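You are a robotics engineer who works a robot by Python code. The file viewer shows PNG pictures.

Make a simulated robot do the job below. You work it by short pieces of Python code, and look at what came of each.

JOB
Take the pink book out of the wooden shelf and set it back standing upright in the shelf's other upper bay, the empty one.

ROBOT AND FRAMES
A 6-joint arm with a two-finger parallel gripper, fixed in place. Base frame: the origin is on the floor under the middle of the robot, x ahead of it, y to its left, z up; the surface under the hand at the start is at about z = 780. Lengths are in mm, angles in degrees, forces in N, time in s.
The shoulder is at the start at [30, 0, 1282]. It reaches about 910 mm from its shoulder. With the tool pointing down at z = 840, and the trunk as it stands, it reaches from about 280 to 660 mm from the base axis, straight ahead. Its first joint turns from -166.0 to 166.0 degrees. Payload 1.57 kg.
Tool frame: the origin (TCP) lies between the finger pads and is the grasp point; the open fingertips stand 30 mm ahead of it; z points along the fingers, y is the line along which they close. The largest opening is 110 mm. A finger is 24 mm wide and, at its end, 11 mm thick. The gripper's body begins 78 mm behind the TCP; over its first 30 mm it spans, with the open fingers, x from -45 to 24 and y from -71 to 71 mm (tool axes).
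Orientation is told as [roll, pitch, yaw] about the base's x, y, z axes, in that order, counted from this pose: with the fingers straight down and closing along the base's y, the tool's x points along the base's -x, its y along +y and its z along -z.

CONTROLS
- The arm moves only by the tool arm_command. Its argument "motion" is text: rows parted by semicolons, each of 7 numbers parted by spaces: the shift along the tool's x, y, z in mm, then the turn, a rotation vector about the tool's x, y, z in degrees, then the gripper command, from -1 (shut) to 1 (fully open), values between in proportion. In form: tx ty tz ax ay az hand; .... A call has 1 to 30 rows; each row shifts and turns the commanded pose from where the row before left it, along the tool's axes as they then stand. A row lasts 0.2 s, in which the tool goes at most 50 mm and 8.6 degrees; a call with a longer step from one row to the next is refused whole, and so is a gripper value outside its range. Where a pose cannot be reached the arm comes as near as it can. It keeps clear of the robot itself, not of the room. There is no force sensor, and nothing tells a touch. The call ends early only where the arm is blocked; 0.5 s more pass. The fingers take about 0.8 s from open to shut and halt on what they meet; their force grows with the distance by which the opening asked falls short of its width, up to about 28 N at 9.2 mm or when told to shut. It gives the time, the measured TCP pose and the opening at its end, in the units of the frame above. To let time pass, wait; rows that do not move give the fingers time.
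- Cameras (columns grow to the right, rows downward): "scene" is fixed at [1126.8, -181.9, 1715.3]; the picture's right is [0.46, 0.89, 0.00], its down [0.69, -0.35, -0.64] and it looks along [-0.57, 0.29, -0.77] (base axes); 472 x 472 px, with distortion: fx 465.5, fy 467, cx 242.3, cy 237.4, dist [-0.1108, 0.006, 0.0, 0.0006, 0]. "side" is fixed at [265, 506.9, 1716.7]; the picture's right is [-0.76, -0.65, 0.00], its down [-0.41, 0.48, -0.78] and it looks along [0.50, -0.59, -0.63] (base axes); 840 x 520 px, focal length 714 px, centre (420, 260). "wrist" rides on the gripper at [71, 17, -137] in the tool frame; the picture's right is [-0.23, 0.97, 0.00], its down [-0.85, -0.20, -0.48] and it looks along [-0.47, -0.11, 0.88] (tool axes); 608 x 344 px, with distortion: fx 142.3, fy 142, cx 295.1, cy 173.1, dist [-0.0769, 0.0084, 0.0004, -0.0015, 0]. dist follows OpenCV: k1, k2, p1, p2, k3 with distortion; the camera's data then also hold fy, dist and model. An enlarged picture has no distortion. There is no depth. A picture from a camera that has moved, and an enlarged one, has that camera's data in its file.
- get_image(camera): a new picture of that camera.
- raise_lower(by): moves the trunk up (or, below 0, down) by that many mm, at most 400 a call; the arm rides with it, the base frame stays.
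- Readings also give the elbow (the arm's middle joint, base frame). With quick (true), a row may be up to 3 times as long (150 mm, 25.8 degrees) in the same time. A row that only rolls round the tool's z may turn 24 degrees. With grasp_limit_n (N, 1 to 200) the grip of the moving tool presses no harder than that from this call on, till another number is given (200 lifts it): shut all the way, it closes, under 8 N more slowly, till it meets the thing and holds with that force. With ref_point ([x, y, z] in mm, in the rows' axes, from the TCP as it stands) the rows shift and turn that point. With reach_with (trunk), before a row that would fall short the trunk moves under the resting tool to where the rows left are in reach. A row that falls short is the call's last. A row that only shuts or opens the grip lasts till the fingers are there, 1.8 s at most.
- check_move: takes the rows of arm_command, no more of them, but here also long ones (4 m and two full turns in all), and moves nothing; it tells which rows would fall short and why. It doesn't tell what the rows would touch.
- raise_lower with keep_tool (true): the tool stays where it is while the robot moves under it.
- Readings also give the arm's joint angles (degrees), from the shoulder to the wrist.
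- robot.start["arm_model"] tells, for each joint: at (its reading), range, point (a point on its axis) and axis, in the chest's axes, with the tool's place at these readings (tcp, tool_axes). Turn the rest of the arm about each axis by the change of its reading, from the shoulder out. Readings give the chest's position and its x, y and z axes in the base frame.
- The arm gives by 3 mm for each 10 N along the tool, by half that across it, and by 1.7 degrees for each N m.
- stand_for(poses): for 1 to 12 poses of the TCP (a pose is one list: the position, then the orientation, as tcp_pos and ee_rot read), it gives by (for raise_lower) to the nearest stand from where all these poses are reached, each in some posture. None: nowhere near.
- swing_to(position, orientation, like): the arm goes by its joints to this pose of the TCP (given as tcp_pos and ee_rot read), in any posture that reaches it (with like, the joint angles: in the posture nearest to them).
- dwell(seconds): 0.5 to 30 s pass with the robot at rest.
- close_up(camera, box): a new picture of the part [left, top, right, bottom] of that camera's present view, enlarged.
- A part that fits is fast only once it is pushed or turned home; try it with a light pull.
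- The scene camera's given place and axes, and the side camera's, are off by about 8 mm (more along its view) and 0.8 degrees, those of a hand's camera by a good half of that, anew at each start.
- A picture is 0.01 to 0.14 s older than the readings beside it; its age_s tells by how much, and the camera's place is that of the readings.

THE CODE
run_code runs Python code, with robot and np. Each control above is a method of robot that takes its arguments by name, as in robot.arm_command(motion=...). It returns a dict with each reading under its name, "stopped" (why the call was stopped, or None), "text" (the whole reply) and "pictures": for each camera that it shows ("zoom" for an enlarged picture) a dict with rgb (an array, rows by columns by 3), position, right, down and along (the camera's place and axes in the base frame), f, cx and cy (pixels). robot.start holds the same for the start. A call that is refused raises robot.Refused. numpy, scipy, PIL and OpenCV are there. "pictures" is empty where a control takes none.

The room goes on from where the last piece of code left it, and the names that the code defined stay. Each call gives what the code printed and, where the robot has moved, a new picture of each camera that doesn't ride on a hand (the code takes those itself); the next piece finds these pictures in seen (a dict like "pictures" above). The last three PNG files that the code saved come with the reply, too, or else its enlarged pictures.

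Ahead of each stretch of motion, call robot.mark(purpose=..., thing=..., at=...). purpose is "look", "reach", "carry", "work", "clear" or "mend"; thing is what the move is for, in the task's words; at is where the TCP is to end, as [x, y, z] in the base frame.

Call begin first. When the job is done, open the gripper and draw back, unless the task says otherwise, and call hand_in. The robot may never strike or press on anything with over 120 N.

Request:
begin()

```text
The code runs in /workdir/runs/start0.
t: 0.0
tcp_pos: [396.7, 290.3, 1213.7]
ee_rot: [0.0, 0.0, 0.0]
width: 109.9
joint angles: [-38.4, 24.1, 0.0, 95.3, -19.7, 71.2, 18.7]
elbow: [165.3, 107.6, 1581.3]
trunk travel left (down, up): [-275.0, 315.0]
chest position: [1.4, 0.2, 1282.2]
chest axes: [[1.0, -0.0002, 0.0], [0.0002, 1.0, 0.0], [0.0, 0.0, 1.0]]
at 0 s; pictures: scene, side
```

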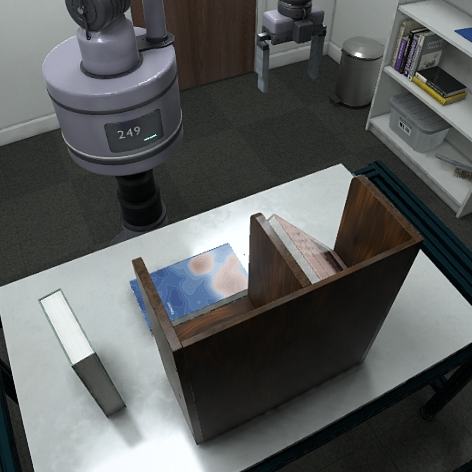

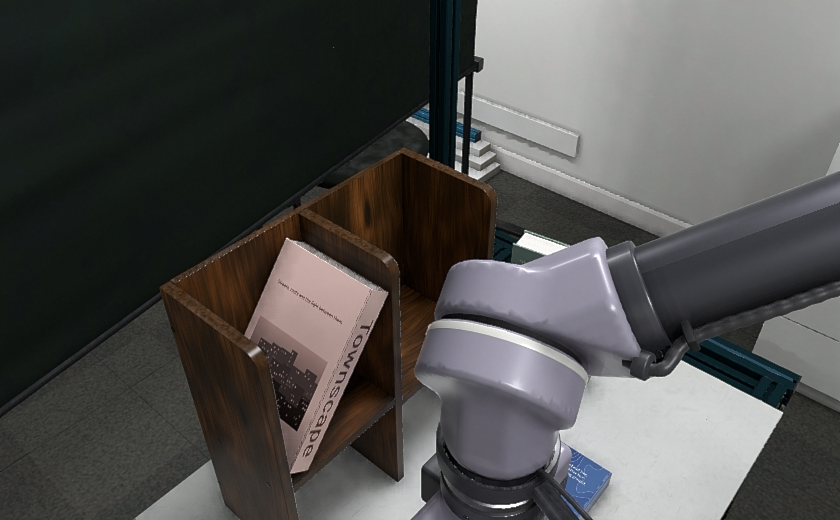

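```python
import numpy as np, cv2, json
from PIL import Image
print({k:v for k,v in robot.start.items() if k not in ('pictures',)})
for k,p in robot.start['pictures'].items():
    print(k,{a:b for a,b in p.items() if a!='rgb'})
w=robot.get_image(camera='wrist')
print(w['text'])
p=w['pictures']['wrist']; print({a:b for a,b in p.items() if a!='rgb'})
W0=p
Image.fromarray(p['rgb']).resize((1216,688),Image.LANCZOS).save('w.png')
z1=robot.close_up(camera='scene',box=[110,150,440,470])['pictures']['zoom']
print({a:b for a,b in z1.items() if a!='rgb'},z1['rgb'].shape)
Image.fromarray(z1['rgb']).save('z1.png')
z2=robot.close_up(camera='side',box=[140,130,540,520])['pictures']['zoom']
print({a:b for a,b in z2.items() if a!='rgb'},z2['rgb'].shape)
Image.fromarray(z2['rgb']).save('z2.png')
```

```text
{'stopped': None, 'text': 't: 0.0\ntcp_pos: [396.7, 290.3, 1213.7]\nee_rot: [0.0, 0.0, 0.0]\nwidth: 109.9\njoint angles: [-38.4, 24.1, 0.0, 95.3, -19.7, 71.2, 18.7]\nelbow: [165.3, 107.6, 1581.3]\ntrunk travel left (down, up): [-275.0, 315.0]\nchest position: [1.4, 0.2, 1282.2]\nchest axes: [[1.0, -0.0002, 0.0], [0.0002, 1.0, 0.0], [0.0, 0.0, 1.0]]', 't': 0.0, 'tcp_pos': [396.7, 290.3, 1213.7], 'ee_rot': [0.0, 0.0, 0.0], 'width': 109.9, 'joint angles': [-38.4, 24.1, 0.0, 95.3, -19.7, 71.2, 18.7], 'elbow': [165.3, 107.6, 1581.3], 'trunk travel left (down, up)': [-275.0, 315.0], 'chest position': [1.4, 0.2, 1282.2], 'chest axes': [[1.0, -0.0002, 0.0], [0.0002, 1.0, 0.0], [0.0, 0.0, 1.0]], 'arm_model': {'at': [-38.37, 24.12, 0.0, 95.3, -19.69, 71.23, 18.68], 'range': [[-164.0, 164.0], [-84.0, 118.0], [0.0, 0.0], [2.0, 147.0], [-164.0, 164.0], [-164.0, 164.0], [-172.0, 172.0]], 'point': [[30.0, 0.0, -161.9], [30.0, 0.0, 0.0], [63.0, 26.1, 94.0], [166.1, 107.7, 298.3], [249.4, 173.7, 280.3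], [396.5, 290.1, 174.5], [396.5, 290.2, 104.5]], 'axis': [[0.0, 0.0, -1.0], [-0.6207, 0.7841, 0.0], [0.0, 0.0, 0.0], [-0.6207, 0.7841, 0.0], [0.683, 0.5406, -0.4912], [-0.2768, 0.8207, -0.4998], [0.0, 0.0004, -1.0]], 'slides': [False, False, False, False, False, False, False], 'tcp': [396.5, 290.3, -68.5], 'tool_axes': [[-1.0, 0.0006, 0.0], [0.0006, 1.0, 0.0004], [0.0, 0.0004, -1.0]]}}
scene {'position': array([1126.8, -181.9, 1715.3]), 'right': array([0.4567, 0.8896, 0.    ]), 'down': array([ 0.6867, -0.3525, -0.6358]), 'along': array([-0.5656,  0.2904, -0.7719]), 'f': 465.5, 'cx': 242.3, 'cy': 237.4, 'fy': 467.0, 'dist': array([-0.1108,  0.006 ,  0.    ,  0.0006,  0.    ]), 'model': 'radial', 'age_s': 0.094}
wrist {'position': array([ 324.5,  305.7, 1349.7]), 'right': array([2.274e-01, 9.738e-01, 8.000e-04]), 'down': array([ 0.8547, -0.2   ,  0.4789]), 'along': array([ 0.4665, -0.1082, -0.8778]), 'f': 142.3, 'cx': 295.1, 'cy': 173.1, 'fy': 142.0, 'dist': array([-0.0769,  0.0084,  0.0004, -0.0015,  0.    ]), 'model': 'radial', 'age_s': 0.041}
side {'position': array([ 265. ,  506.9, 1716.7]), 'right': array([-0.7605, -0.6493,  0.    ]), 'down': array([-0.4095,  0.4796, -0.7761]), 'along': array([ 0.5039, -0.5902, -0.6307]), 'f': 714.3, 'cx': 420.0, 'cy': 260.0, 'age_s': 0.103}
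taken
{'position': array([ 324.5,  305.7, 1349.7]), 'right': array([2.274e-01, 9.738e-01, 8.000e-04]), 'down': array([ 0.8547, -0.2   ,  0.4789]), 'along': array([ 0.4665, -0.1082, -0.8778]), 'f': 142.3, 'cx': 295.1, 'cy': 173.1, 'fy': 142.0, 'dist': array([-0.0769,  0.0084,  0.0004, -0.0015,  0.    ]), 'model': 'radial', 'age_s': 0.041}
{'position': array([1126.8, -181.9, 1715.3]), 'right': array([0.4567, 0.8896, 0.    ]), 'down': array([ 0.6867, -0.3525, -0.6358]), 'along': array([-0.5656,  0.2904, -0.7719]), 'f': 635.2, 'cx': 187.9, 'cy': 130.2, 'age_s': 0.094} (472, 472, 3)
{'position': array([ 265. ,  506.9, 1716.7]), 'right': array([-0.7605, -0.6493,  0.    ]), 'down': array([-0.4095,  0.4796, -0.7761]), 'along': array([ 0.5039, -0.5902, -0.6307]), 'f': 952.5, 'cx': 526.7, 'cy': 173.3, 'age_s': 0.103} (520, 840, 3)
at 0 s; pictures: w.png, z1.png, z2.png
```

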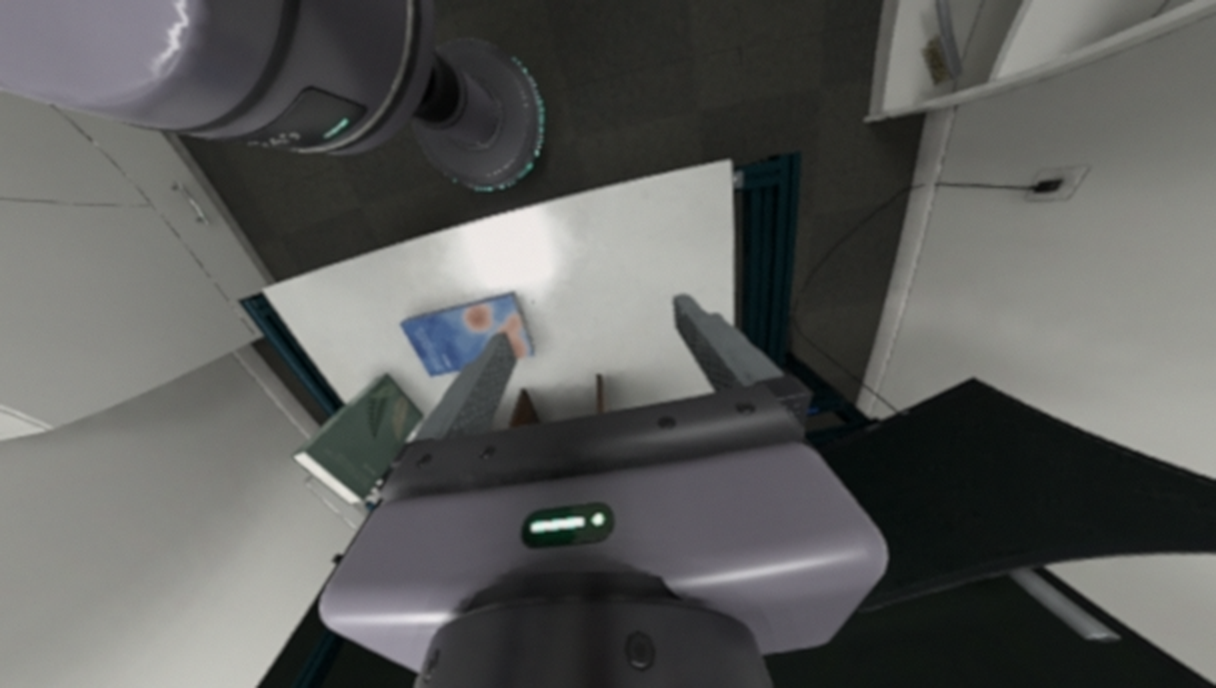

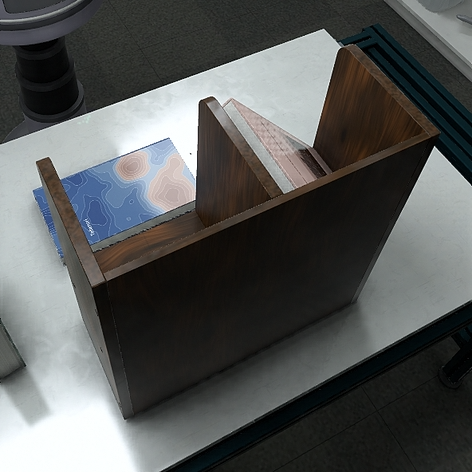

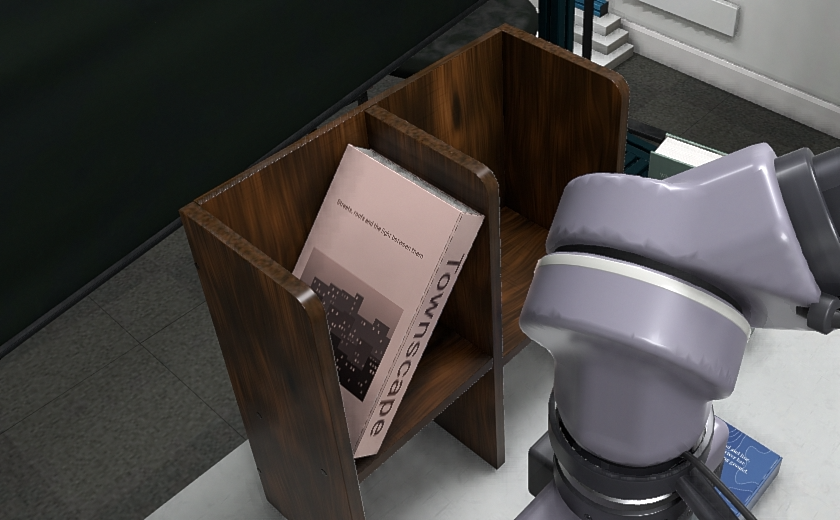

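```python
Z={}
def zoom(name,cam,box,scale=2):
    z=robot.close_up(camera=cam,box=box)['pictures']['zoom']
    Z[name]=z
    im=Image.fromarray(z['rgb'])
    im=im.resize((im.width*scale,im.height*scale),Image.LANCZOS)
    im.save(name+'.png')
    print(name,{a:b for a,b in z.items() if a in('f','cx','cy')},z['rgb'].shape)
    return z
zoom('a','scene',[235,165,435,365],2)
zoom('b','scene',[115,240,335,460],2)
zoom('c','side',[150,140,510,363],2)
```

```text
a {'f': 1069.0, 'cx': 16.9, 'cy': 170.4} (472, 472, 3)
b {'f': 965.0, 'cx': 273.9, 'cy': -5.2} (472, 472, 3)
c {'f': 1665.7, 'cx': 629.9, 'cy': 279.8} (520, 840, 3)
at 0 s; pictures: a.png, b.png, c.png
```

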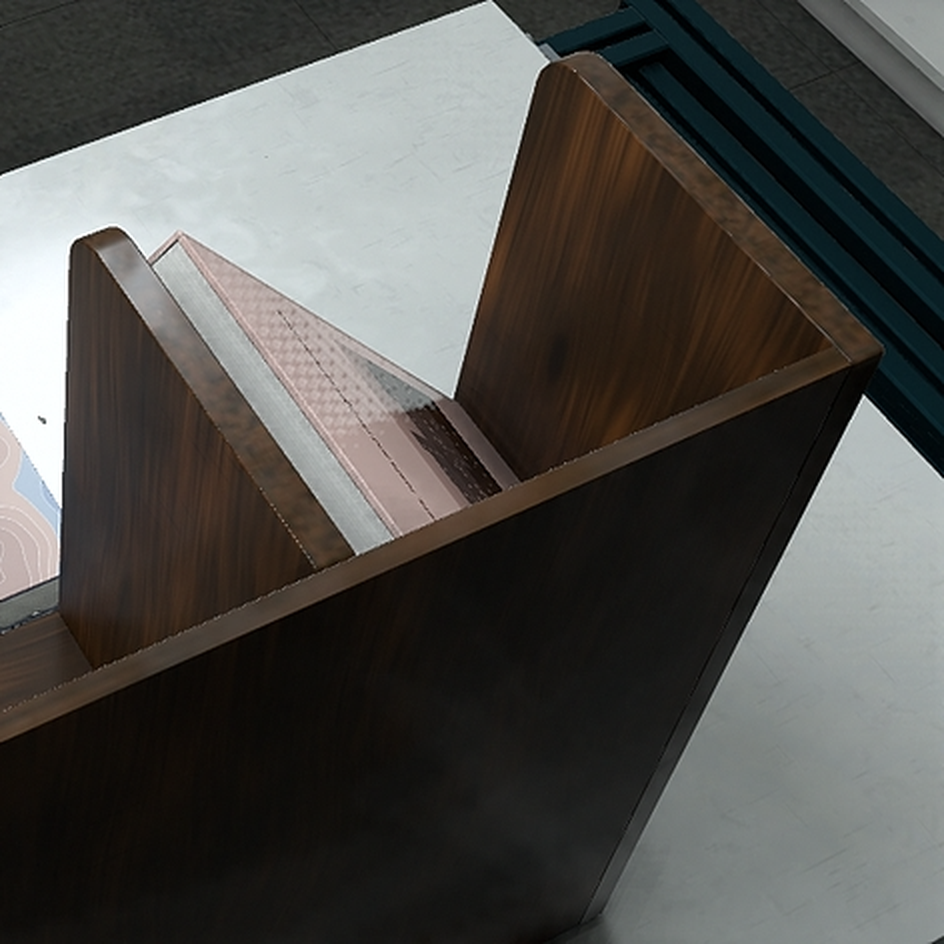

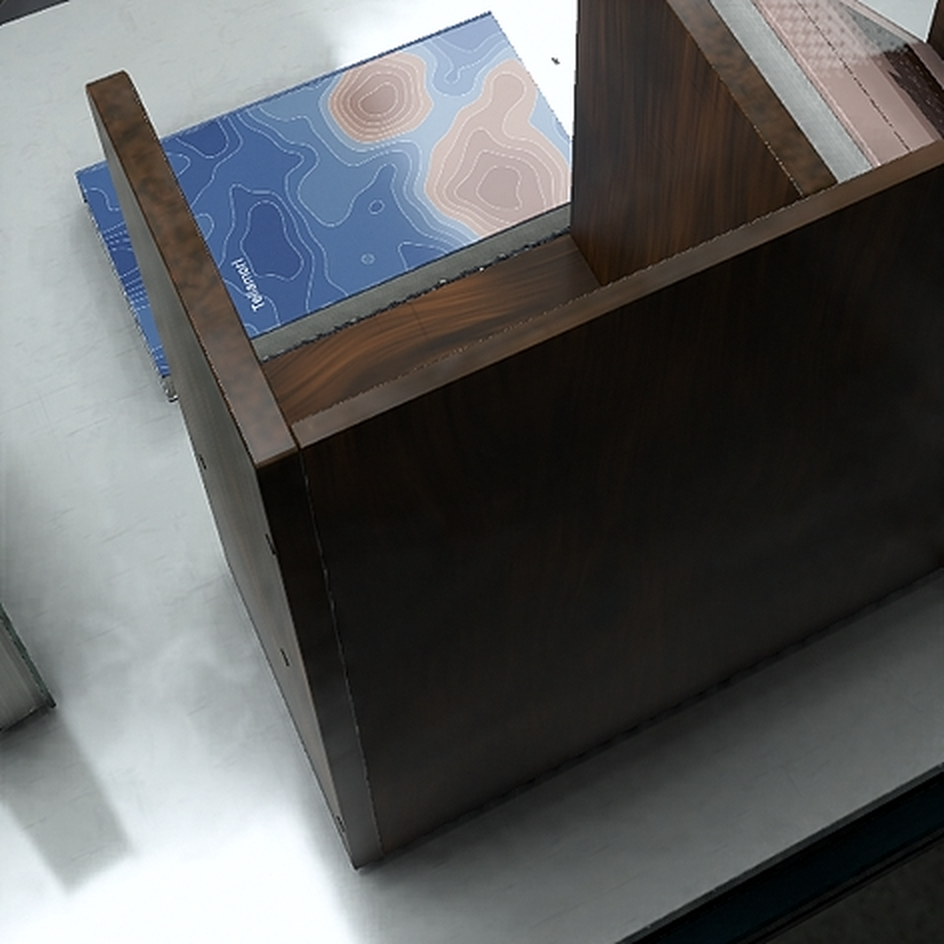

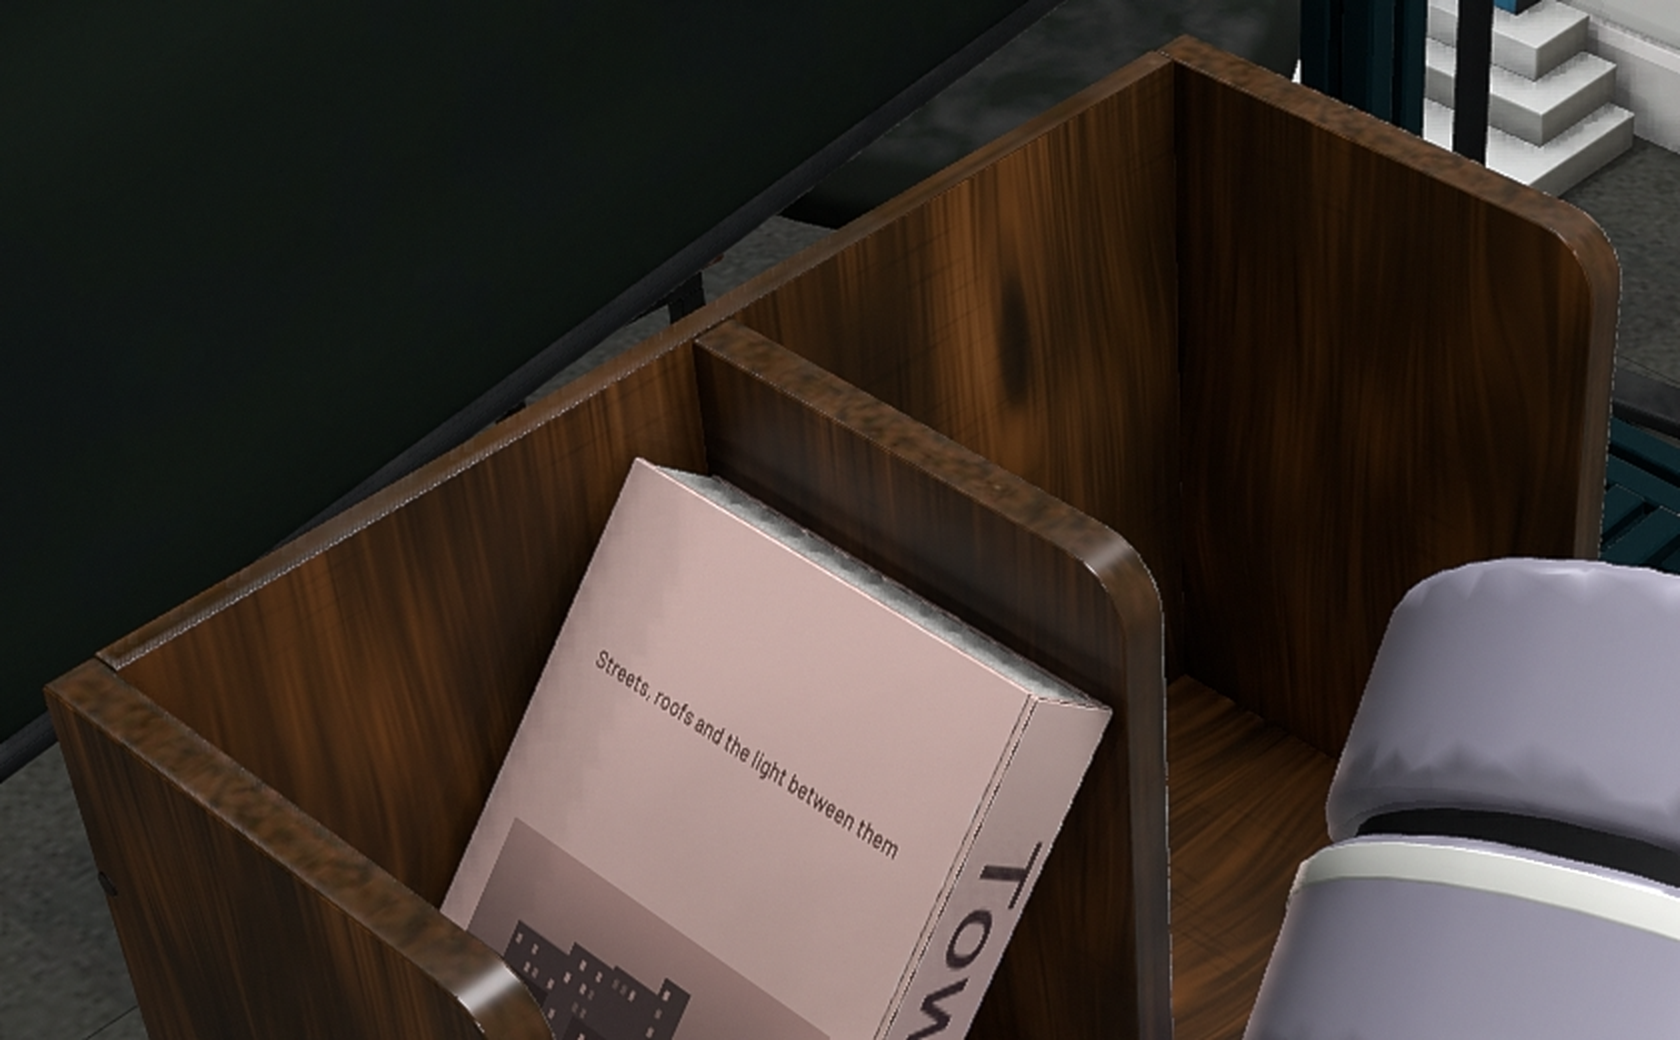

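```python
zoom('d','side',[200,310,540,520],2)
def ray(p,u,v,s=1):
    u=(u+0.5)/s-0.5; v=(v+0.5)/s-0.5
    x=(u-p['cx'])/p['f']; y=(v-p['cy'])/p.get('fy',p['f'])
    if 'dist' in p:
        K=np.eye(3)
        xy=cv2.undistortPointsIter(np.array([[[x,y]]],float),K,np.array(p['dist'],float),None,None,(3,100,1e-9))[0,0]
        x,y=xy
    d=p['right']*x+p['down']*y+p['along']
    return np.array(p['position'],float),d/np.linalg.norm(d)
def tri(*rs):
    A=np.zeros((3,3));b=np.zeros(3)
    for o,d in rs:
        M=np.eye(3)-np.outer(d,d);A+=M;b+=M@o
    P=np.linalg.solve(A,b)
    return P.round(1),[round(float(np.linalg.norm(np.cross(P-o,d))),1) for o,d in rs]
def onz(r,z):
    o,d=r; return (o+d*(z-o[2])/d[2]).round(1)
def proj(p,P,s=1):
    q=np.array(P,float)-p['position']
    x=q@p['right']/(q@p['along']);y=q@p['down']/(q@p['along'])
    if 'dist' in p:
        k1,k2,p1,p2,k3=p['dist'];r2=x*x+y*y
        k=1+k1*r2+k2*r2*r2+k3*r2**3
        x,y=x*k+2*p1*x*y+p2*(r2+2*x*x), y*k+p1*(r2+2*y*y)+2*p2*x*y
    return np.array([(x*p['f']+p['cx']+.5)*s-.5,(y*p.get('fy',p['f'])+p['cy']+.5)*s-.5])
R=lambda n,u,v:ray(Z[n],u,v,2)
print('back left outer top',tri(R('a',884,352),R('c',45,687)))
print('back left inner top',tri(R('a',836,348),R('c',118,670)))
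print('back right outer top',tri(R('b',257,466),R('c',1186,35)))
print('back right inner top',tri(R('b',290,425),R('c',1173,61)))
print('div back left top',tri(R('a',355,556),R('c',695,341)))
print('div back right top',tri(R('a',316,570),R('c',731,320)))
print('book top spine leftcover',tri(R('a',181,231),R('c',1033,697)))
print('shelf bottom back right',onz(R('b',354,868),780))
print('shelf bottom back left',onz(R('a',601,917),780))
```

```text
d {'f': 1764.9, 'cx': 543.5, 'cy': -122.4} (520, 840, 3)
back left outer top (array([ 870.8,  244.8, 1196.8]), [3.0, 3.0])
back left inner top (array([ 862.7,  231. , 1197.6]), [3.9, 3.9])
back right outer top (array([ 863.1, -148.5, 1199.3]), [7.0, 7.0])
back right inner top (array([ 855.8, -134.9, 1199.3]), [6.6, 6.6])
div back left top (array([ 858.6,   53.8, 1198.6]), [5.6, 5.6])
div back right top (array([ 857.9,   41.2, 1199. ]), [5.5, 5.5])
book top spine leftcover (array([ 707.5,   83.2, 1176.7]), [6.0, 6.0])
shelf bottom back right [ 863.1 -146.2  780. ]
shelf bottom back left [869.3 245.8 780. ]
at 0 s; pictures: d.png
```

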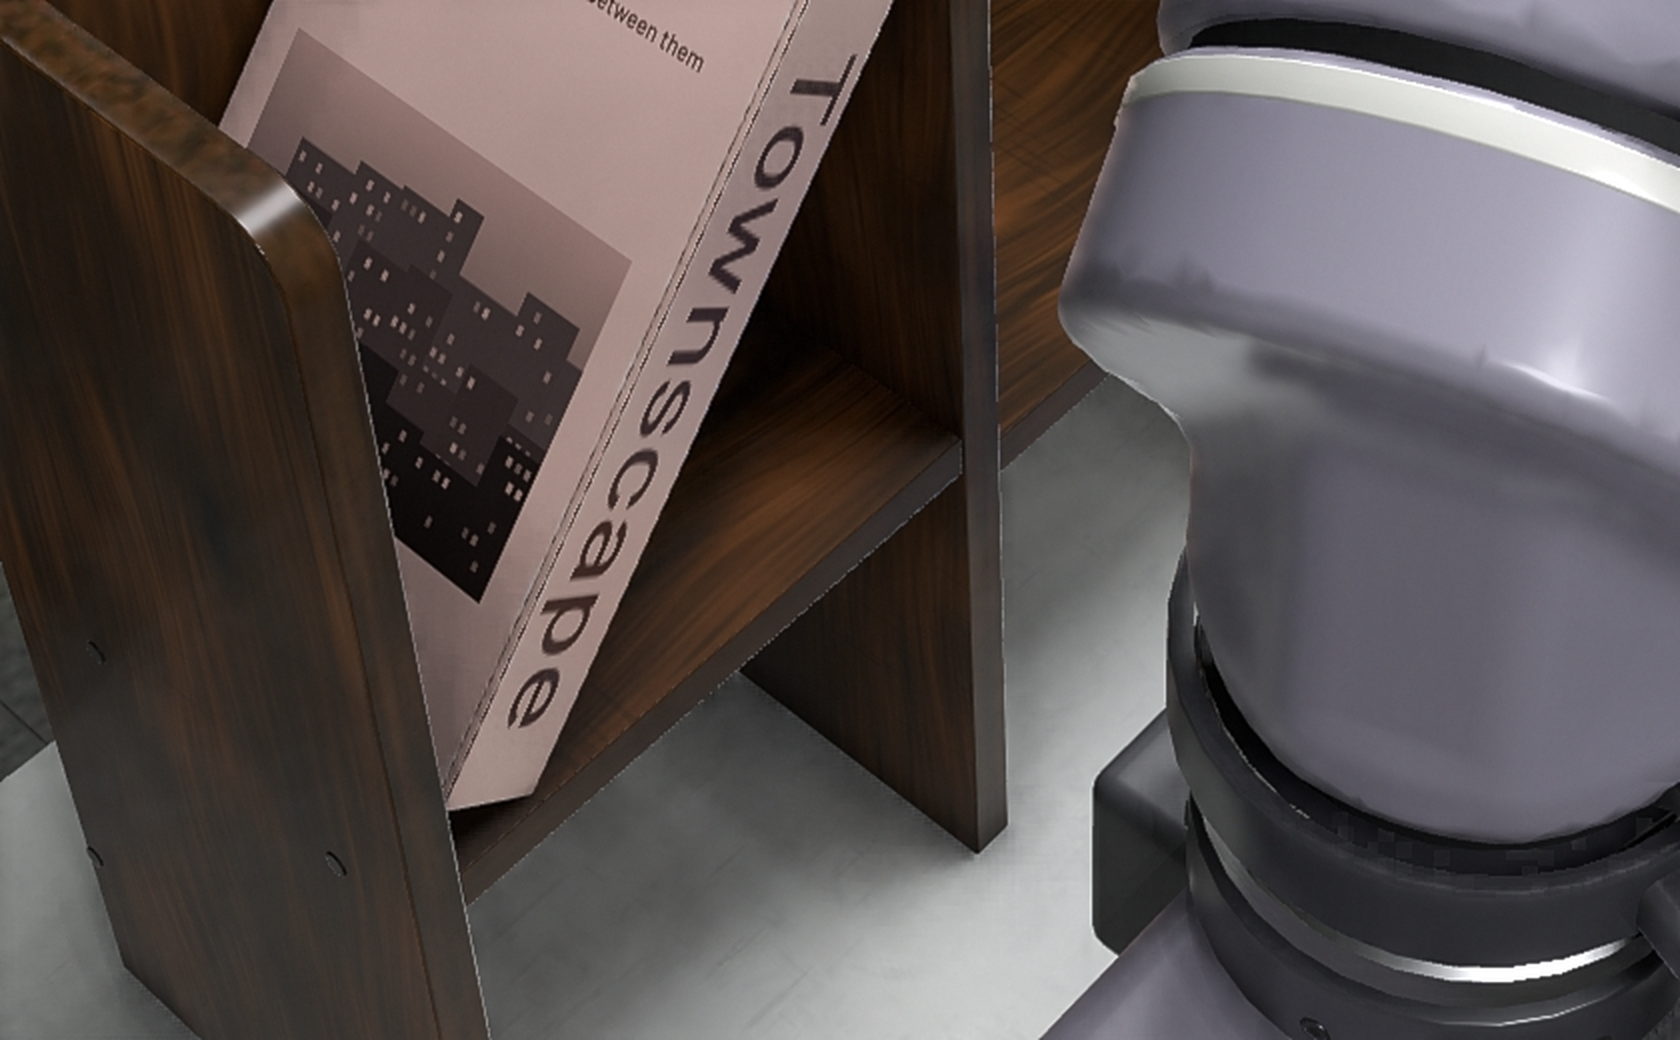

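```python
print('div front bottom L',onz(R('d',979,853),780),'R',onz(R('d',1006,826),780))
print('left back bottom',onz(R('d',122,965),780))
zoom('e','scene',[235,0,345,110],2)
Image.fromarray(W0['rgb'][60:260,110:410]).resize((1500,1000),Image.LANCZOS).save('w2.png')
zoom('f','side',[400,360,660,520],2)
for y in (-55,55,-66,66):
  for x in (-12,12):
    print(x,y,proj(Z['e'],[396.7+x,290.3+y,1213.7-30],2).round(1))
```

```text
div front bottom L [694.7  54.5 780. ] R [694.7  42.  780. ]
left back bottom [862.2 247.5 780. ]
e {'f': 1872.8, 'cx': 37.1, 'cy': 987.2} (472, 472, 3)
f {'f': 2307.9, 'cx': 64.6, 'cy': -320.0} (520, 840, 3)
-12 -55 [201.6 720.1]
12 -55 [247.2 767.8]
-12 55 [570.3 613.1]
12 55 [619.5 657.7]
-12 -66 [163.4 731.2]
12 -66 [208.6 779.2]
-12 66 [605.8 602.8]
12 66 [655.4 647.1]
at 0 s; pictures: e.png, w2.png, f.png
```

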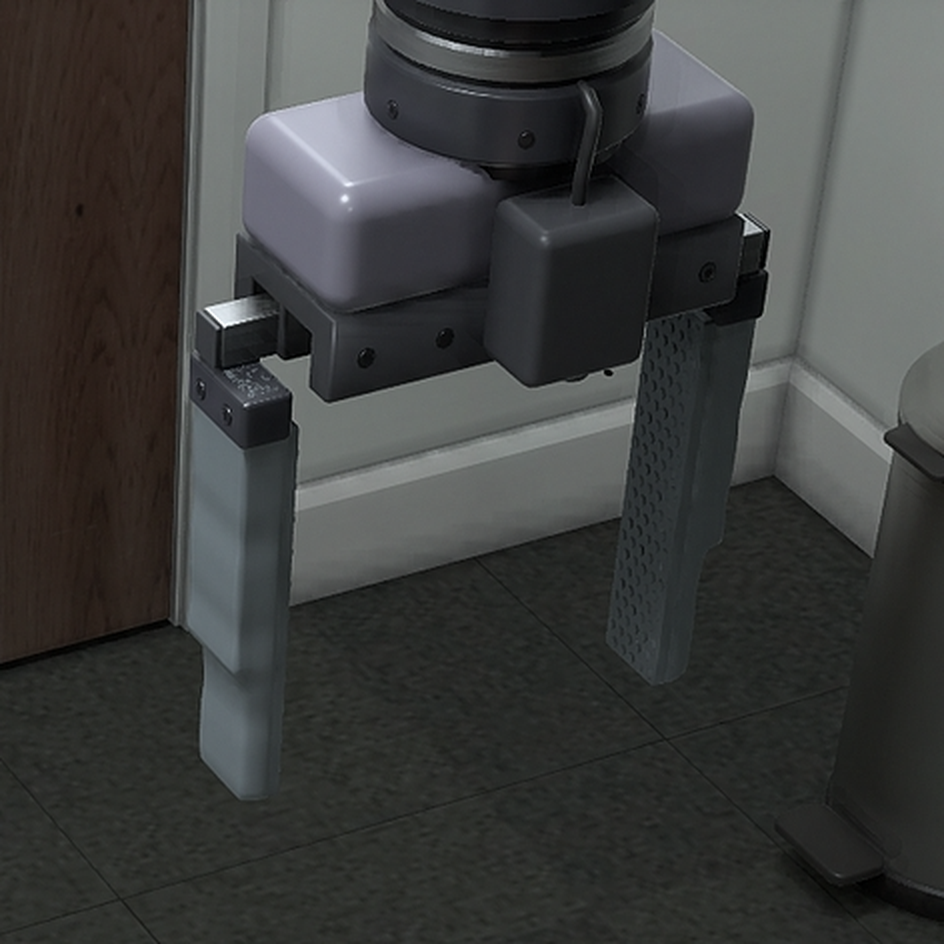

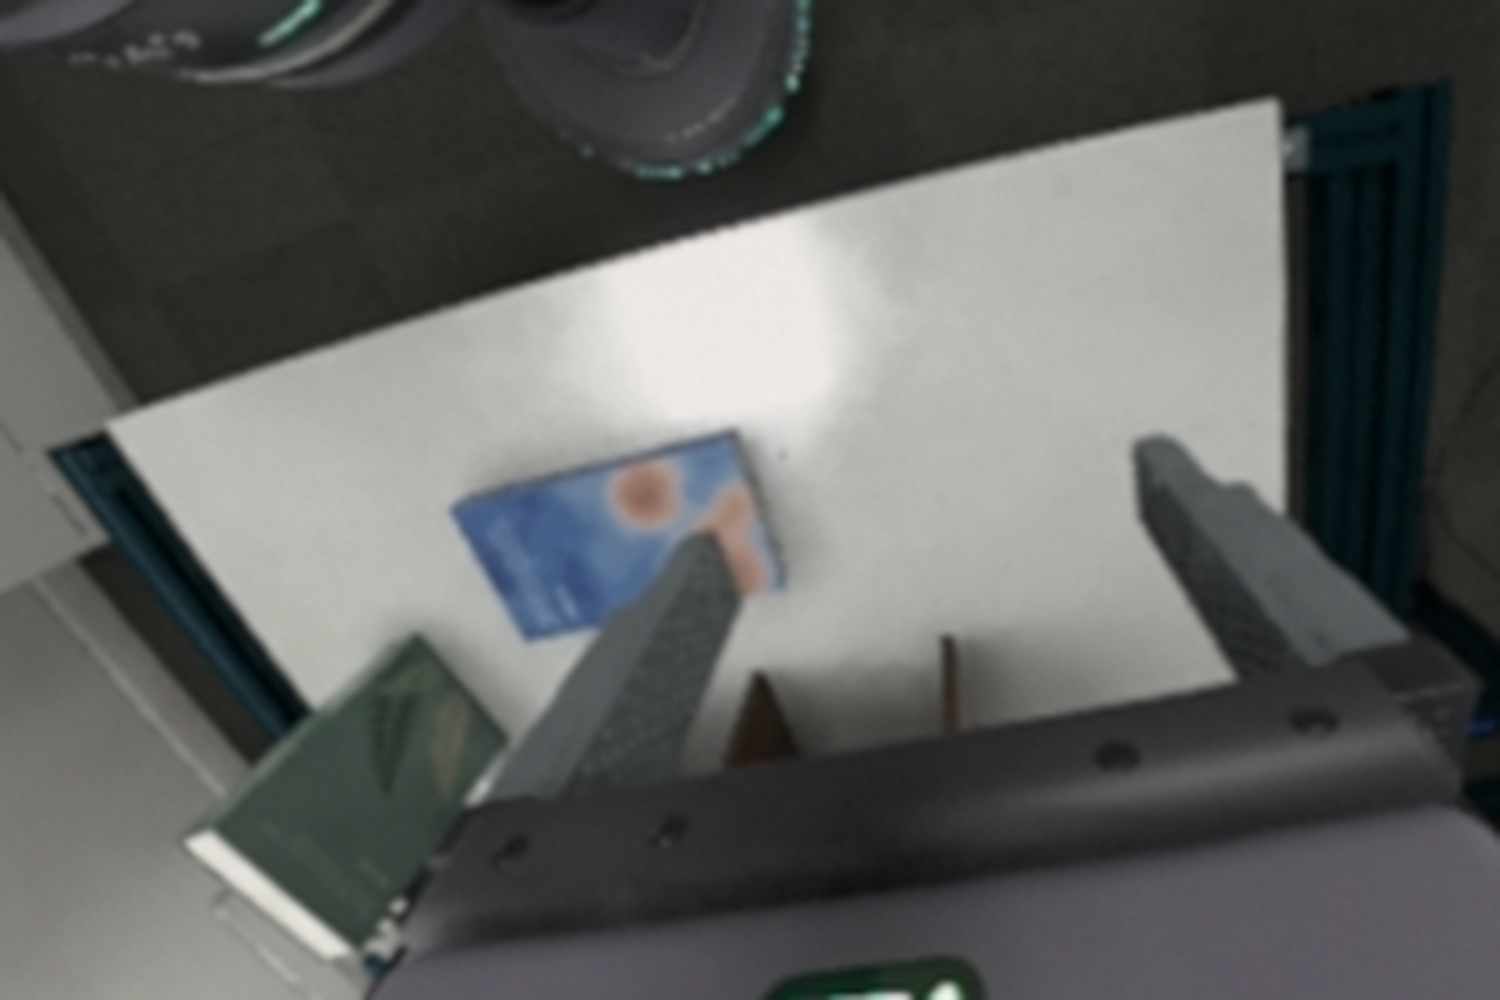

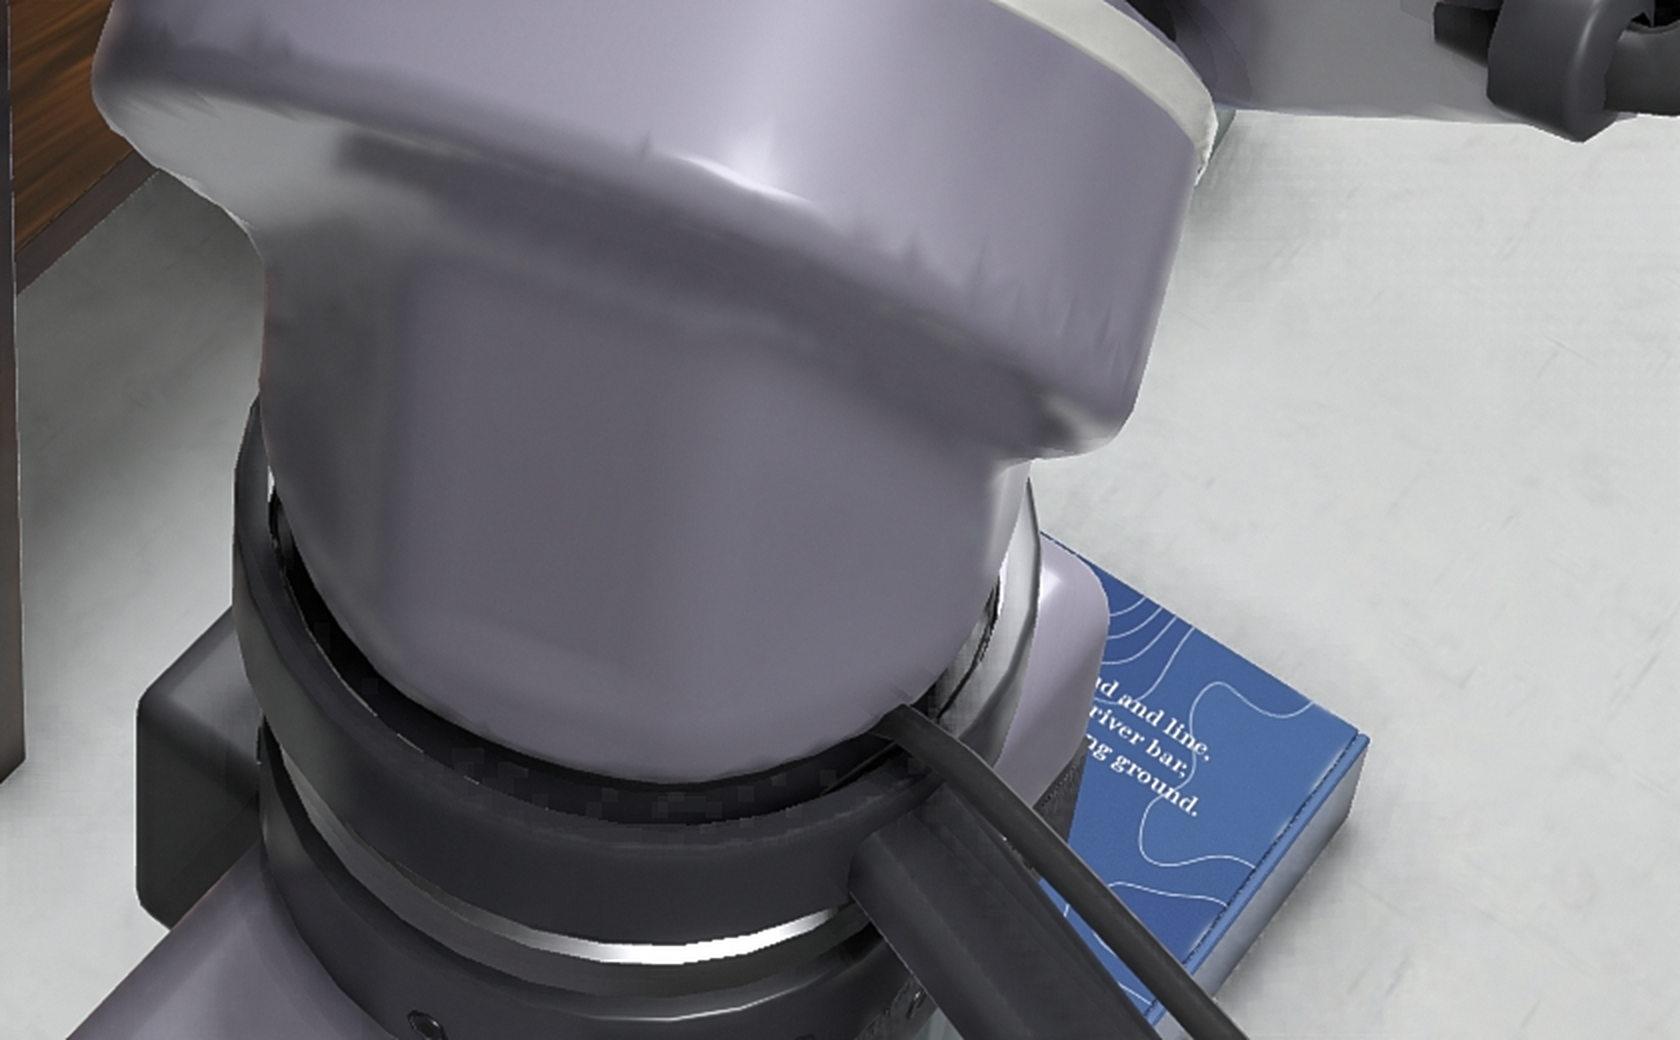

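```python
zoom('g','side',[700,340,840,427],1)
zoom('h','scene',[0,250,160,410],2)
zoom('i','side',[330,260,430,322],1)
```

```text
g {'f': 4269.6, 'cx': -1670.3, 'cy': -478.2} (520, 840, 3)
h {'f': 1274.7, 'cx': 698.3, 'cy': -29.2} (472, 472, 3)
i {'f': 5991.3, 'cx': 755.5, 'cy': 0.0} (520, 840, 3)
at 0 s; pictures: g.png, h.png, i.png
```

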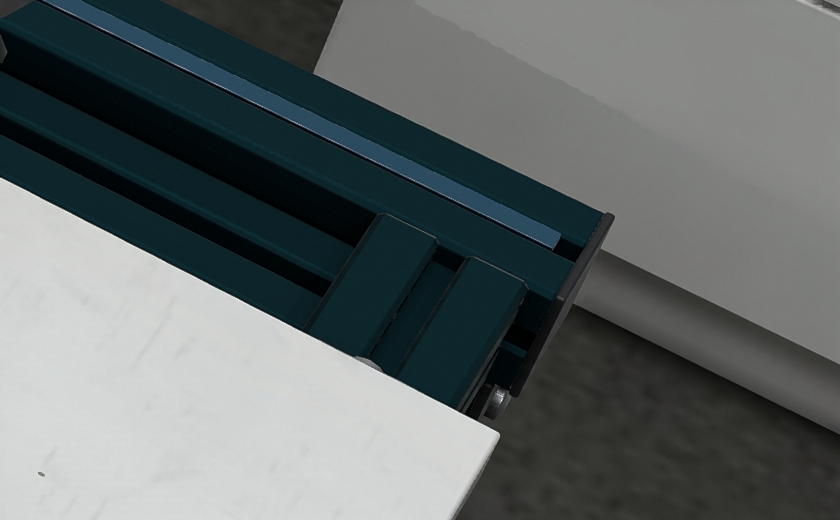

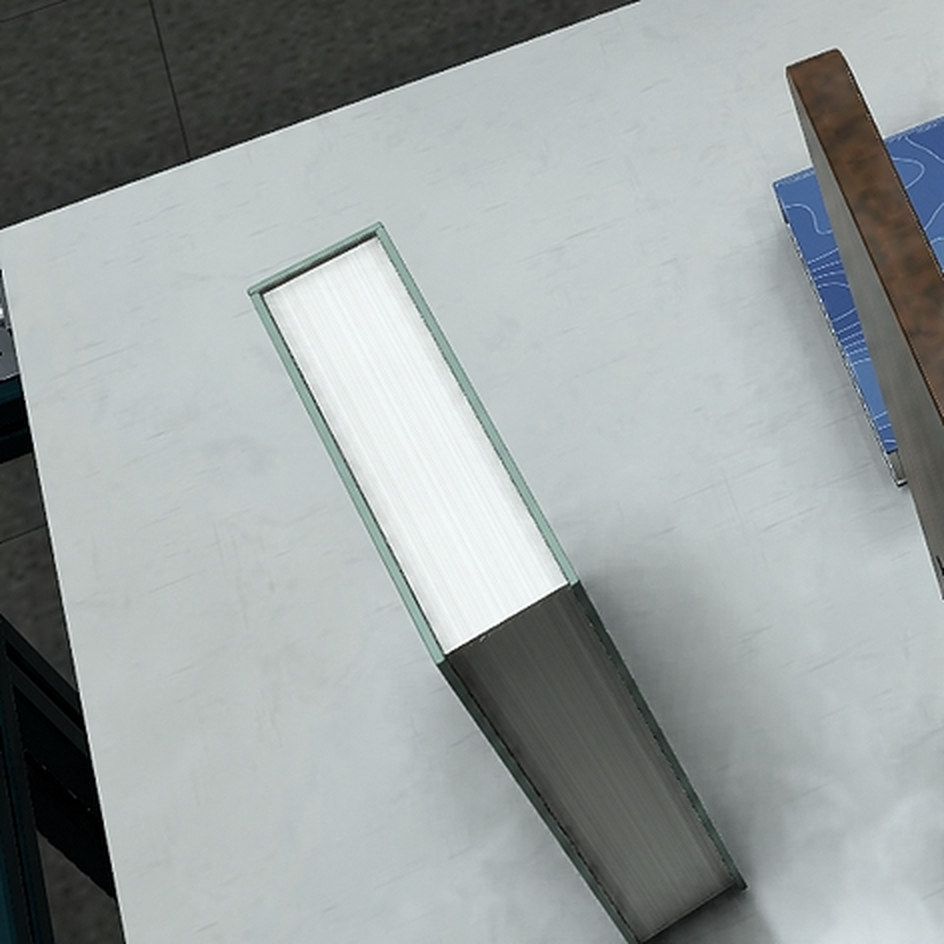

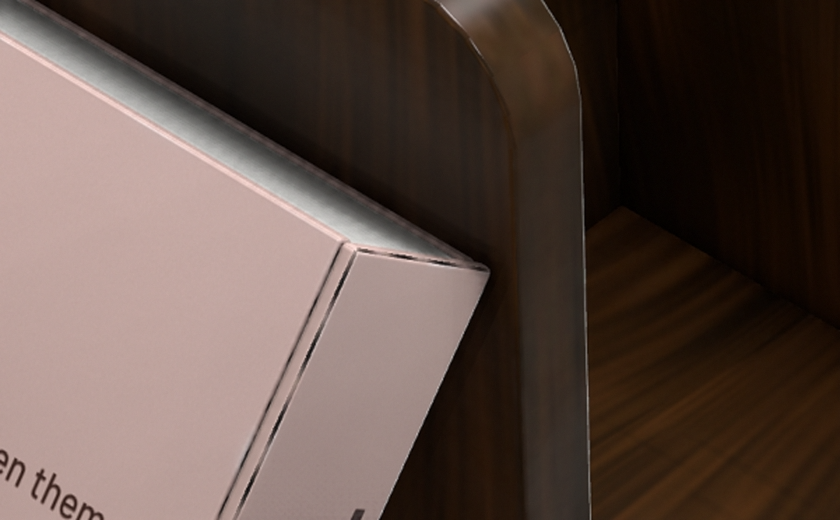

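```python
from scipy.optimize import least_squares
from scipy.spatial.transform import Rotation as Rot
Z['w0']=W0
CAM={'a':'scene','b':'scene','e':'scene','h':'scene','c':'side','d':'side','f':'side','g':'side','i':'side','w0':'wrist'}
SC={k:2 for k in CAM}; SC.update(g=1,i=1,w0=1)
T0=np.diag([-1,1,-1.])
def Rtool(e): return Rot.from_euler('xyz',e,degrees=True).as_matrix()@T0
WT={'w0':Rtool([0,0,0])}
P0=dict(X0=695,Y0=48,psi=0,zt=780,H=1198,D=172,W=196,t=13,tb=9,zb=950,
        bu=10,bv=200,bz=950,bth=30,bH=240,bW=150,bT=28,byaw=0,
        t1x=300,t1y=-500,t2x=300,t2y=500,k1x=450,k1y=-150,k2x=450,k2y=80,kz=810,sx=450,sy=130,fz=950)
for c in('scene','side','wrist'):
    for i in range(6): P0[c+str(i)]=0
def corr(p,cam,P,name=None):
    d=np.array([P[cam+str(i)] for i in range(6)])
    B=np.array([p['right'],p['down'],p['along']]).T
    B2=B@Rot.from_rotvec(d[3:],degrees=True).as_matrix()
    q=dict(p); q['position']=p['position']+B@d[:3]; q['right'],q['down'],q['along']=B2.T
    return q
def S(P,u,v,z):
    c,s=np.cos(np.radians(P['psi'])),np.sin(np.radians(P['psi']))
    return np.array([P['X0']+c*u-s*v,P['Y0']+s*u+c*v,z])
def BK(P,w,t,h):
    # origin: spine, lower (right) cover, bottom. t toward left cover, h up the spine
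    th=np.radians(P['bth'])
    loc=Rot.from_euler('z',P['byaw'],degrees=True).apply([w,t*np.cos(th)-h*np.sin(th),t*np.sin(th)+h*np.cos(th)])
    return S(P,P['bu']+loc[0],P['bv']+loc[1],P['bz']+loc[2])
w2=lambda u,v:((u+.5)/5-.5+110,(v+.5)/5-.5+60)
tcp0=np.array([396.7,290.3,1213.7])
OBS=[
('a',(884,352),lambda P:S(P,P['D'],P['W'],P['H']),3),('c',(45,687),lambda P:S(P,P['D'],P['W'],P['H']),3),
('a',(836,348),lambda P:S(P,P['D']-P['tb'],P['W']-P['t'],P['H']),3),('c',(118,670),lambda P:S(P,P['D']-P['tb'],P['W']-P['t'],P['H']),3),
('b',(257,466),lambda P:S(P,P['D'],-P['W'],P['H']),3),('c',(1186,35),lambda P:S(P,P['D'],-P['W'],P['H']),3),
('b',(290,425),lambda P:S(P,P['D']-P['tb'],-P['W']+P['t'],P['H']),3),('c',(1173,61),lambda P:S(P,P['D']-P['tb'],-P['W']+P['t'],P['H']),3),
('a',(355,556),lambda P:S(P,P['D']-P['tb'],P['t']/2,P['H']),3),('c',(695,341),lambda P:S(P,P['D']-P['tb'],P['t']/2,P['H']),3),
('a',(316,570),lambda P:S(P,P['D']-P['tb'],-P['t']/2,P['H']),3),('c',(731,320),lambda P:S(P,P['D']-P['tb'],-P['t']/2,P['H']),3),
('b',(354,868),lambda P:S(P,P['D'],-P['W'],P['zt']),3),('a',(601,917),lambda P:S(P,P['D'],P['W'],P['zt']),4),
('d',(979,853),lambda P:S(P,0,P['t']/2,P['zt']),3),('d',(1006,826),lambda P:S(P,0,-P['t']/2,P['zt']),3),
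('d',(122,965),lambda P:S(P,P['D'],P['W'],P['zt']),4),
('d',(961,438),lambda P:S(P,0,P['t']/2,P['zb']),3),
('c',(1184,675),lambda P:S(P,P['D']-P['tb'],-P['W']+P['t'],P['fz']),3),
('b',(570,233),lambda P:S(P,0,-P['t']/2,P['fz']),3),
('w0',w2(760,672),lambda P:S(P,0,0,P['zt']),1),('w0',w2(948,636),lambda P:S(P,0,P['W']-P['t']/2,P['zt']),1),
# book
('a',(181,231),lambda P:BK(P,0,P['bT'],P['bH']),3),('i',(355,246),lambda P:BK(P,0,P['bT'],P['bH']),4),
('i',(490,269),lambda P:BK(P,0,0,P['bH']),4),('c',(638,457),lambda P:BK(P,P['bW'],P['bT'],P['bH']),3),
('d',(533,794),lambda P:BK(P,0,0,0),3),('d',(447,811),lambda P:BK(P,0,P['bT'],0),4),
# table, blue book
('g',(500,433),lambda P:np.array([P['t1x'],P['t1y'],P['zt']]),4),('w0',w2(108,428),lambda P:np.array([P['t1x'],P['t1y'],P['zt']]),.7),('h',(-4,230),lambda P:np.array([P['t1x'],P['t1y'],P['zt']]),5),
('a',(492,0),lambda P:np.array([P['t2x'],P['t2y'],P['zt']]),4),('w0',w2(1280,98),lambda P:np.array([P['t2x'],P['t2y'],P['zt']]),.7),
('b',(76,171),lambda P:np.array([P['k1x'],P['k1y'],P['kz']]),3),('f',(1369,738),lambda P:np.array([P['k1x'],P['k1y'],P['kz']]),4),('w0',w2(452,510),lambda P:np.array([P['k1x'],P['k1y'],P['kz']]),.7),
('b',(491,12),lambda P:np.array([P['k2x'],P['k2y'],P['kz']]),3),('w0',w2(737,432),lambda P:np.array([P['k2x'],P['k2y'],P['kz']]),.7),
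('b',(555,61),lambda P:np.array([P['sx'],P['sy'],P['zt']]),3),('w0',w2(783,454),lambda P:np.array([P['sx'],P['sy'],P['zt']]),.5),
# fingers
('e',(606,645),lambda P:tcp0+[-12,55,-30],5),('e',(652,688),lambda P:tcp0+[12,55,-30],5),('e',(687,677),lambda P:tcp0+[12,66,-30],5),
('e',(198,758),lambda P:tcp0+[-12,-66,-30],5),('e',(243,803),lambda P:tcp0+[12,-66,-30],5),('e',(280,795),lambda P:tcp0+[12,-55,-30],5),
]
def fit(P0,OBS,verbose=True):
    keys=list(P0)
    def res(x,show=False):
        P=dict(zip(keys,x));r=[]
        for n,uv,f,sg in OBS:
            e=proj(corr(Z[n],CAM[n],P),f(P),SC[n])-np.array(uv)
            if show: print(n,np.round(uv),e.round(1))
            r+=list(e/sg)
        for c,k in(('scene',1),('side',1),('wrist',.55)):
            r+=[P[c+str(i)]/(s*k) for i,s in enumerate([5,5,8,.5,.5,.5])]
        r+=[(P['zt']-780)/3,P['byaw']/1,(P['bz']-P['zb'])/.5,(P['fz']-P['zb'])/5]
        th=np.radians(P['bth'])
        r+=[(P['bv']-P['bH']*np.sin(th)-P['t']/2)/.7]
        return np.array(r)
    o=least_squares(res,[P0[k] for k in keys])
    res(o.x,verbose)
    sd=np.sqrt(np.diag(np.linalg.pinv(o.jac.T@o.jac)))
    print('cost',o.cost)
    print({k:(round(v,1),round(s,1)) for k,v,s in zip(keys,o.x.tolist(),sd.tolist())})
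    return dict(zip(keys,o.x))
P=fit(P0,OBS)
```

```text
a [884 352] [ 0.8 -0.6]
c [ 45 687] [ 1.2 -1.4]
a [836 348] [-2.4 -0.2]
c [118 670] [-0.6  2. ]
b [257 466] [-1.2 -0.5]
c [1186   35] [-1.4  0.6]
b [290 425] [-1.1 -2.1]
c [1173   61] [1.9 1.2]
a [355 556] [ 1.6 -0.6]
c [695 341] [-3.4 -0.1]
a [316 570] [0.7 2.7]
c [731 320] [-0.8 -1.3]
b [354 868] [1.  1.9]
a [601 917] [ 0.9 -1.7]
d [979 853] [-3.   0.8]
d [1006  826] [ 0.2 -1.7]
d [122 965] [ 3.6 -0.7]
d [961 438] [1.7 2. ]
c [1184  675] [ 1.5 -1.6]
b [570 233] [ 1.2 -0.9]
w0 [262. 194.] [ 0.7 -0.2]
w0 [299. 187.] [ 0.7 -0.2]
a [181 231] [-1.2  0.9]
i [355 246] [0.6 1. ]
i [490 269] [ 0.9 -2.1]
c [638 457] [-0.4  0.7]
d [533 794] [ 1.3 -0.8]
d [447 811] [-3.2  0.8]
g [500 433] [-0.7 -0.5]
w0 [131. 145.] [-0.1 -0.3]
h [ -4 230] [-0.1 -0.9]
a [492   0] [-0.2  3.4]
w0 [366.  79.] [ 0.1 -0.3]
b [ 76 171] [0.4 2.6]
f [1369  738] [0.4 1.5]
w0 [200. 162.] [-0.3 -0. ]
b [491  12] [ 1.3 -2.4]
w0 [257. 146.] [-0.6  0.7]
b [555  61] [-1.1  0.8]
w0 [266. 150.] [ 0.2 -0.1]
e [606 645] [-2.6 -2.3]
e [652 688] [-0.1  0.1]
e [687 677] [0.7 0.9]
e [198 758] [ 0.4 -2.2]
e [243 803] [-0.   1.5]
e [280 795] [ 1.4 -1.4]
cost 18.26902050649461
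{'X0': (701.4, 2.6), 'Y0': (51.4, 1.9), 'psi': (-0.0, 0.2), 'zt': (781.5, 2.4), 'H': (1201.0, 1.8), 'D': (164.0, 1.1), 'W': (198.5, 1.0), 't': (13.7, 0.5), 'tb': (8.4, 0.6), 'zb': (972.2, 2.2), 'bu': (4.3, 1.0), 'bv': (157.2, 1.1), 'bz': (972.2, 2.2), 'bth': (38.8, 0.3), 'bH': (239.4, 1.4), 'bW': (146.4, 1.5), 'bT': (33.2, 0.9), 'byaw': (0.0, 0.3), 't1x': (312.0, 3.4), 't1y': (-453.5, 3.7), 't2x': (312.8, 3.2), 't2y': (565.1, 3.2), 'k1x': (460.3, 2.7), 'k1y': (-144.5, 2.5), 'k2x': (456.8, 2.8), 'k2y': (118.5, 2.2), 'kz': (810.7, 2.8), 'sx': (489.3, 2.6), 'sy': (144.3, 2.1), 'fz': (959.4, 2.4), 'scene0': (-5.1, 3.1), 'scene1': (-5.9, 2.6), 'scene2': (-7.7, 4.7), 'scene3': (-0.1, 0.1), 'scene4': (0.0, 0.1), 'scene5': (-0.8, 0.2), 'side0': (-3.7, 2.5), 'side1': (3.3, 3.5), 'side2': (4.9, 3.3), 'side3': (0.2, 0.2), 'side4': (-0.3, 0.2), 'side5': (-0.3, 0.1), 'wrist0': (0.6, 2.1), 'wrist1': (-0.8, 2.4), 'wrist2': (-5.2, 2.8), 'wrist3': (0.2, 0.2), 'wrist4': (0.0, 0.2), 'wrist5': (-0.0, 0.2)}
at 0 s; pictures: none, as the robot has not moved
```

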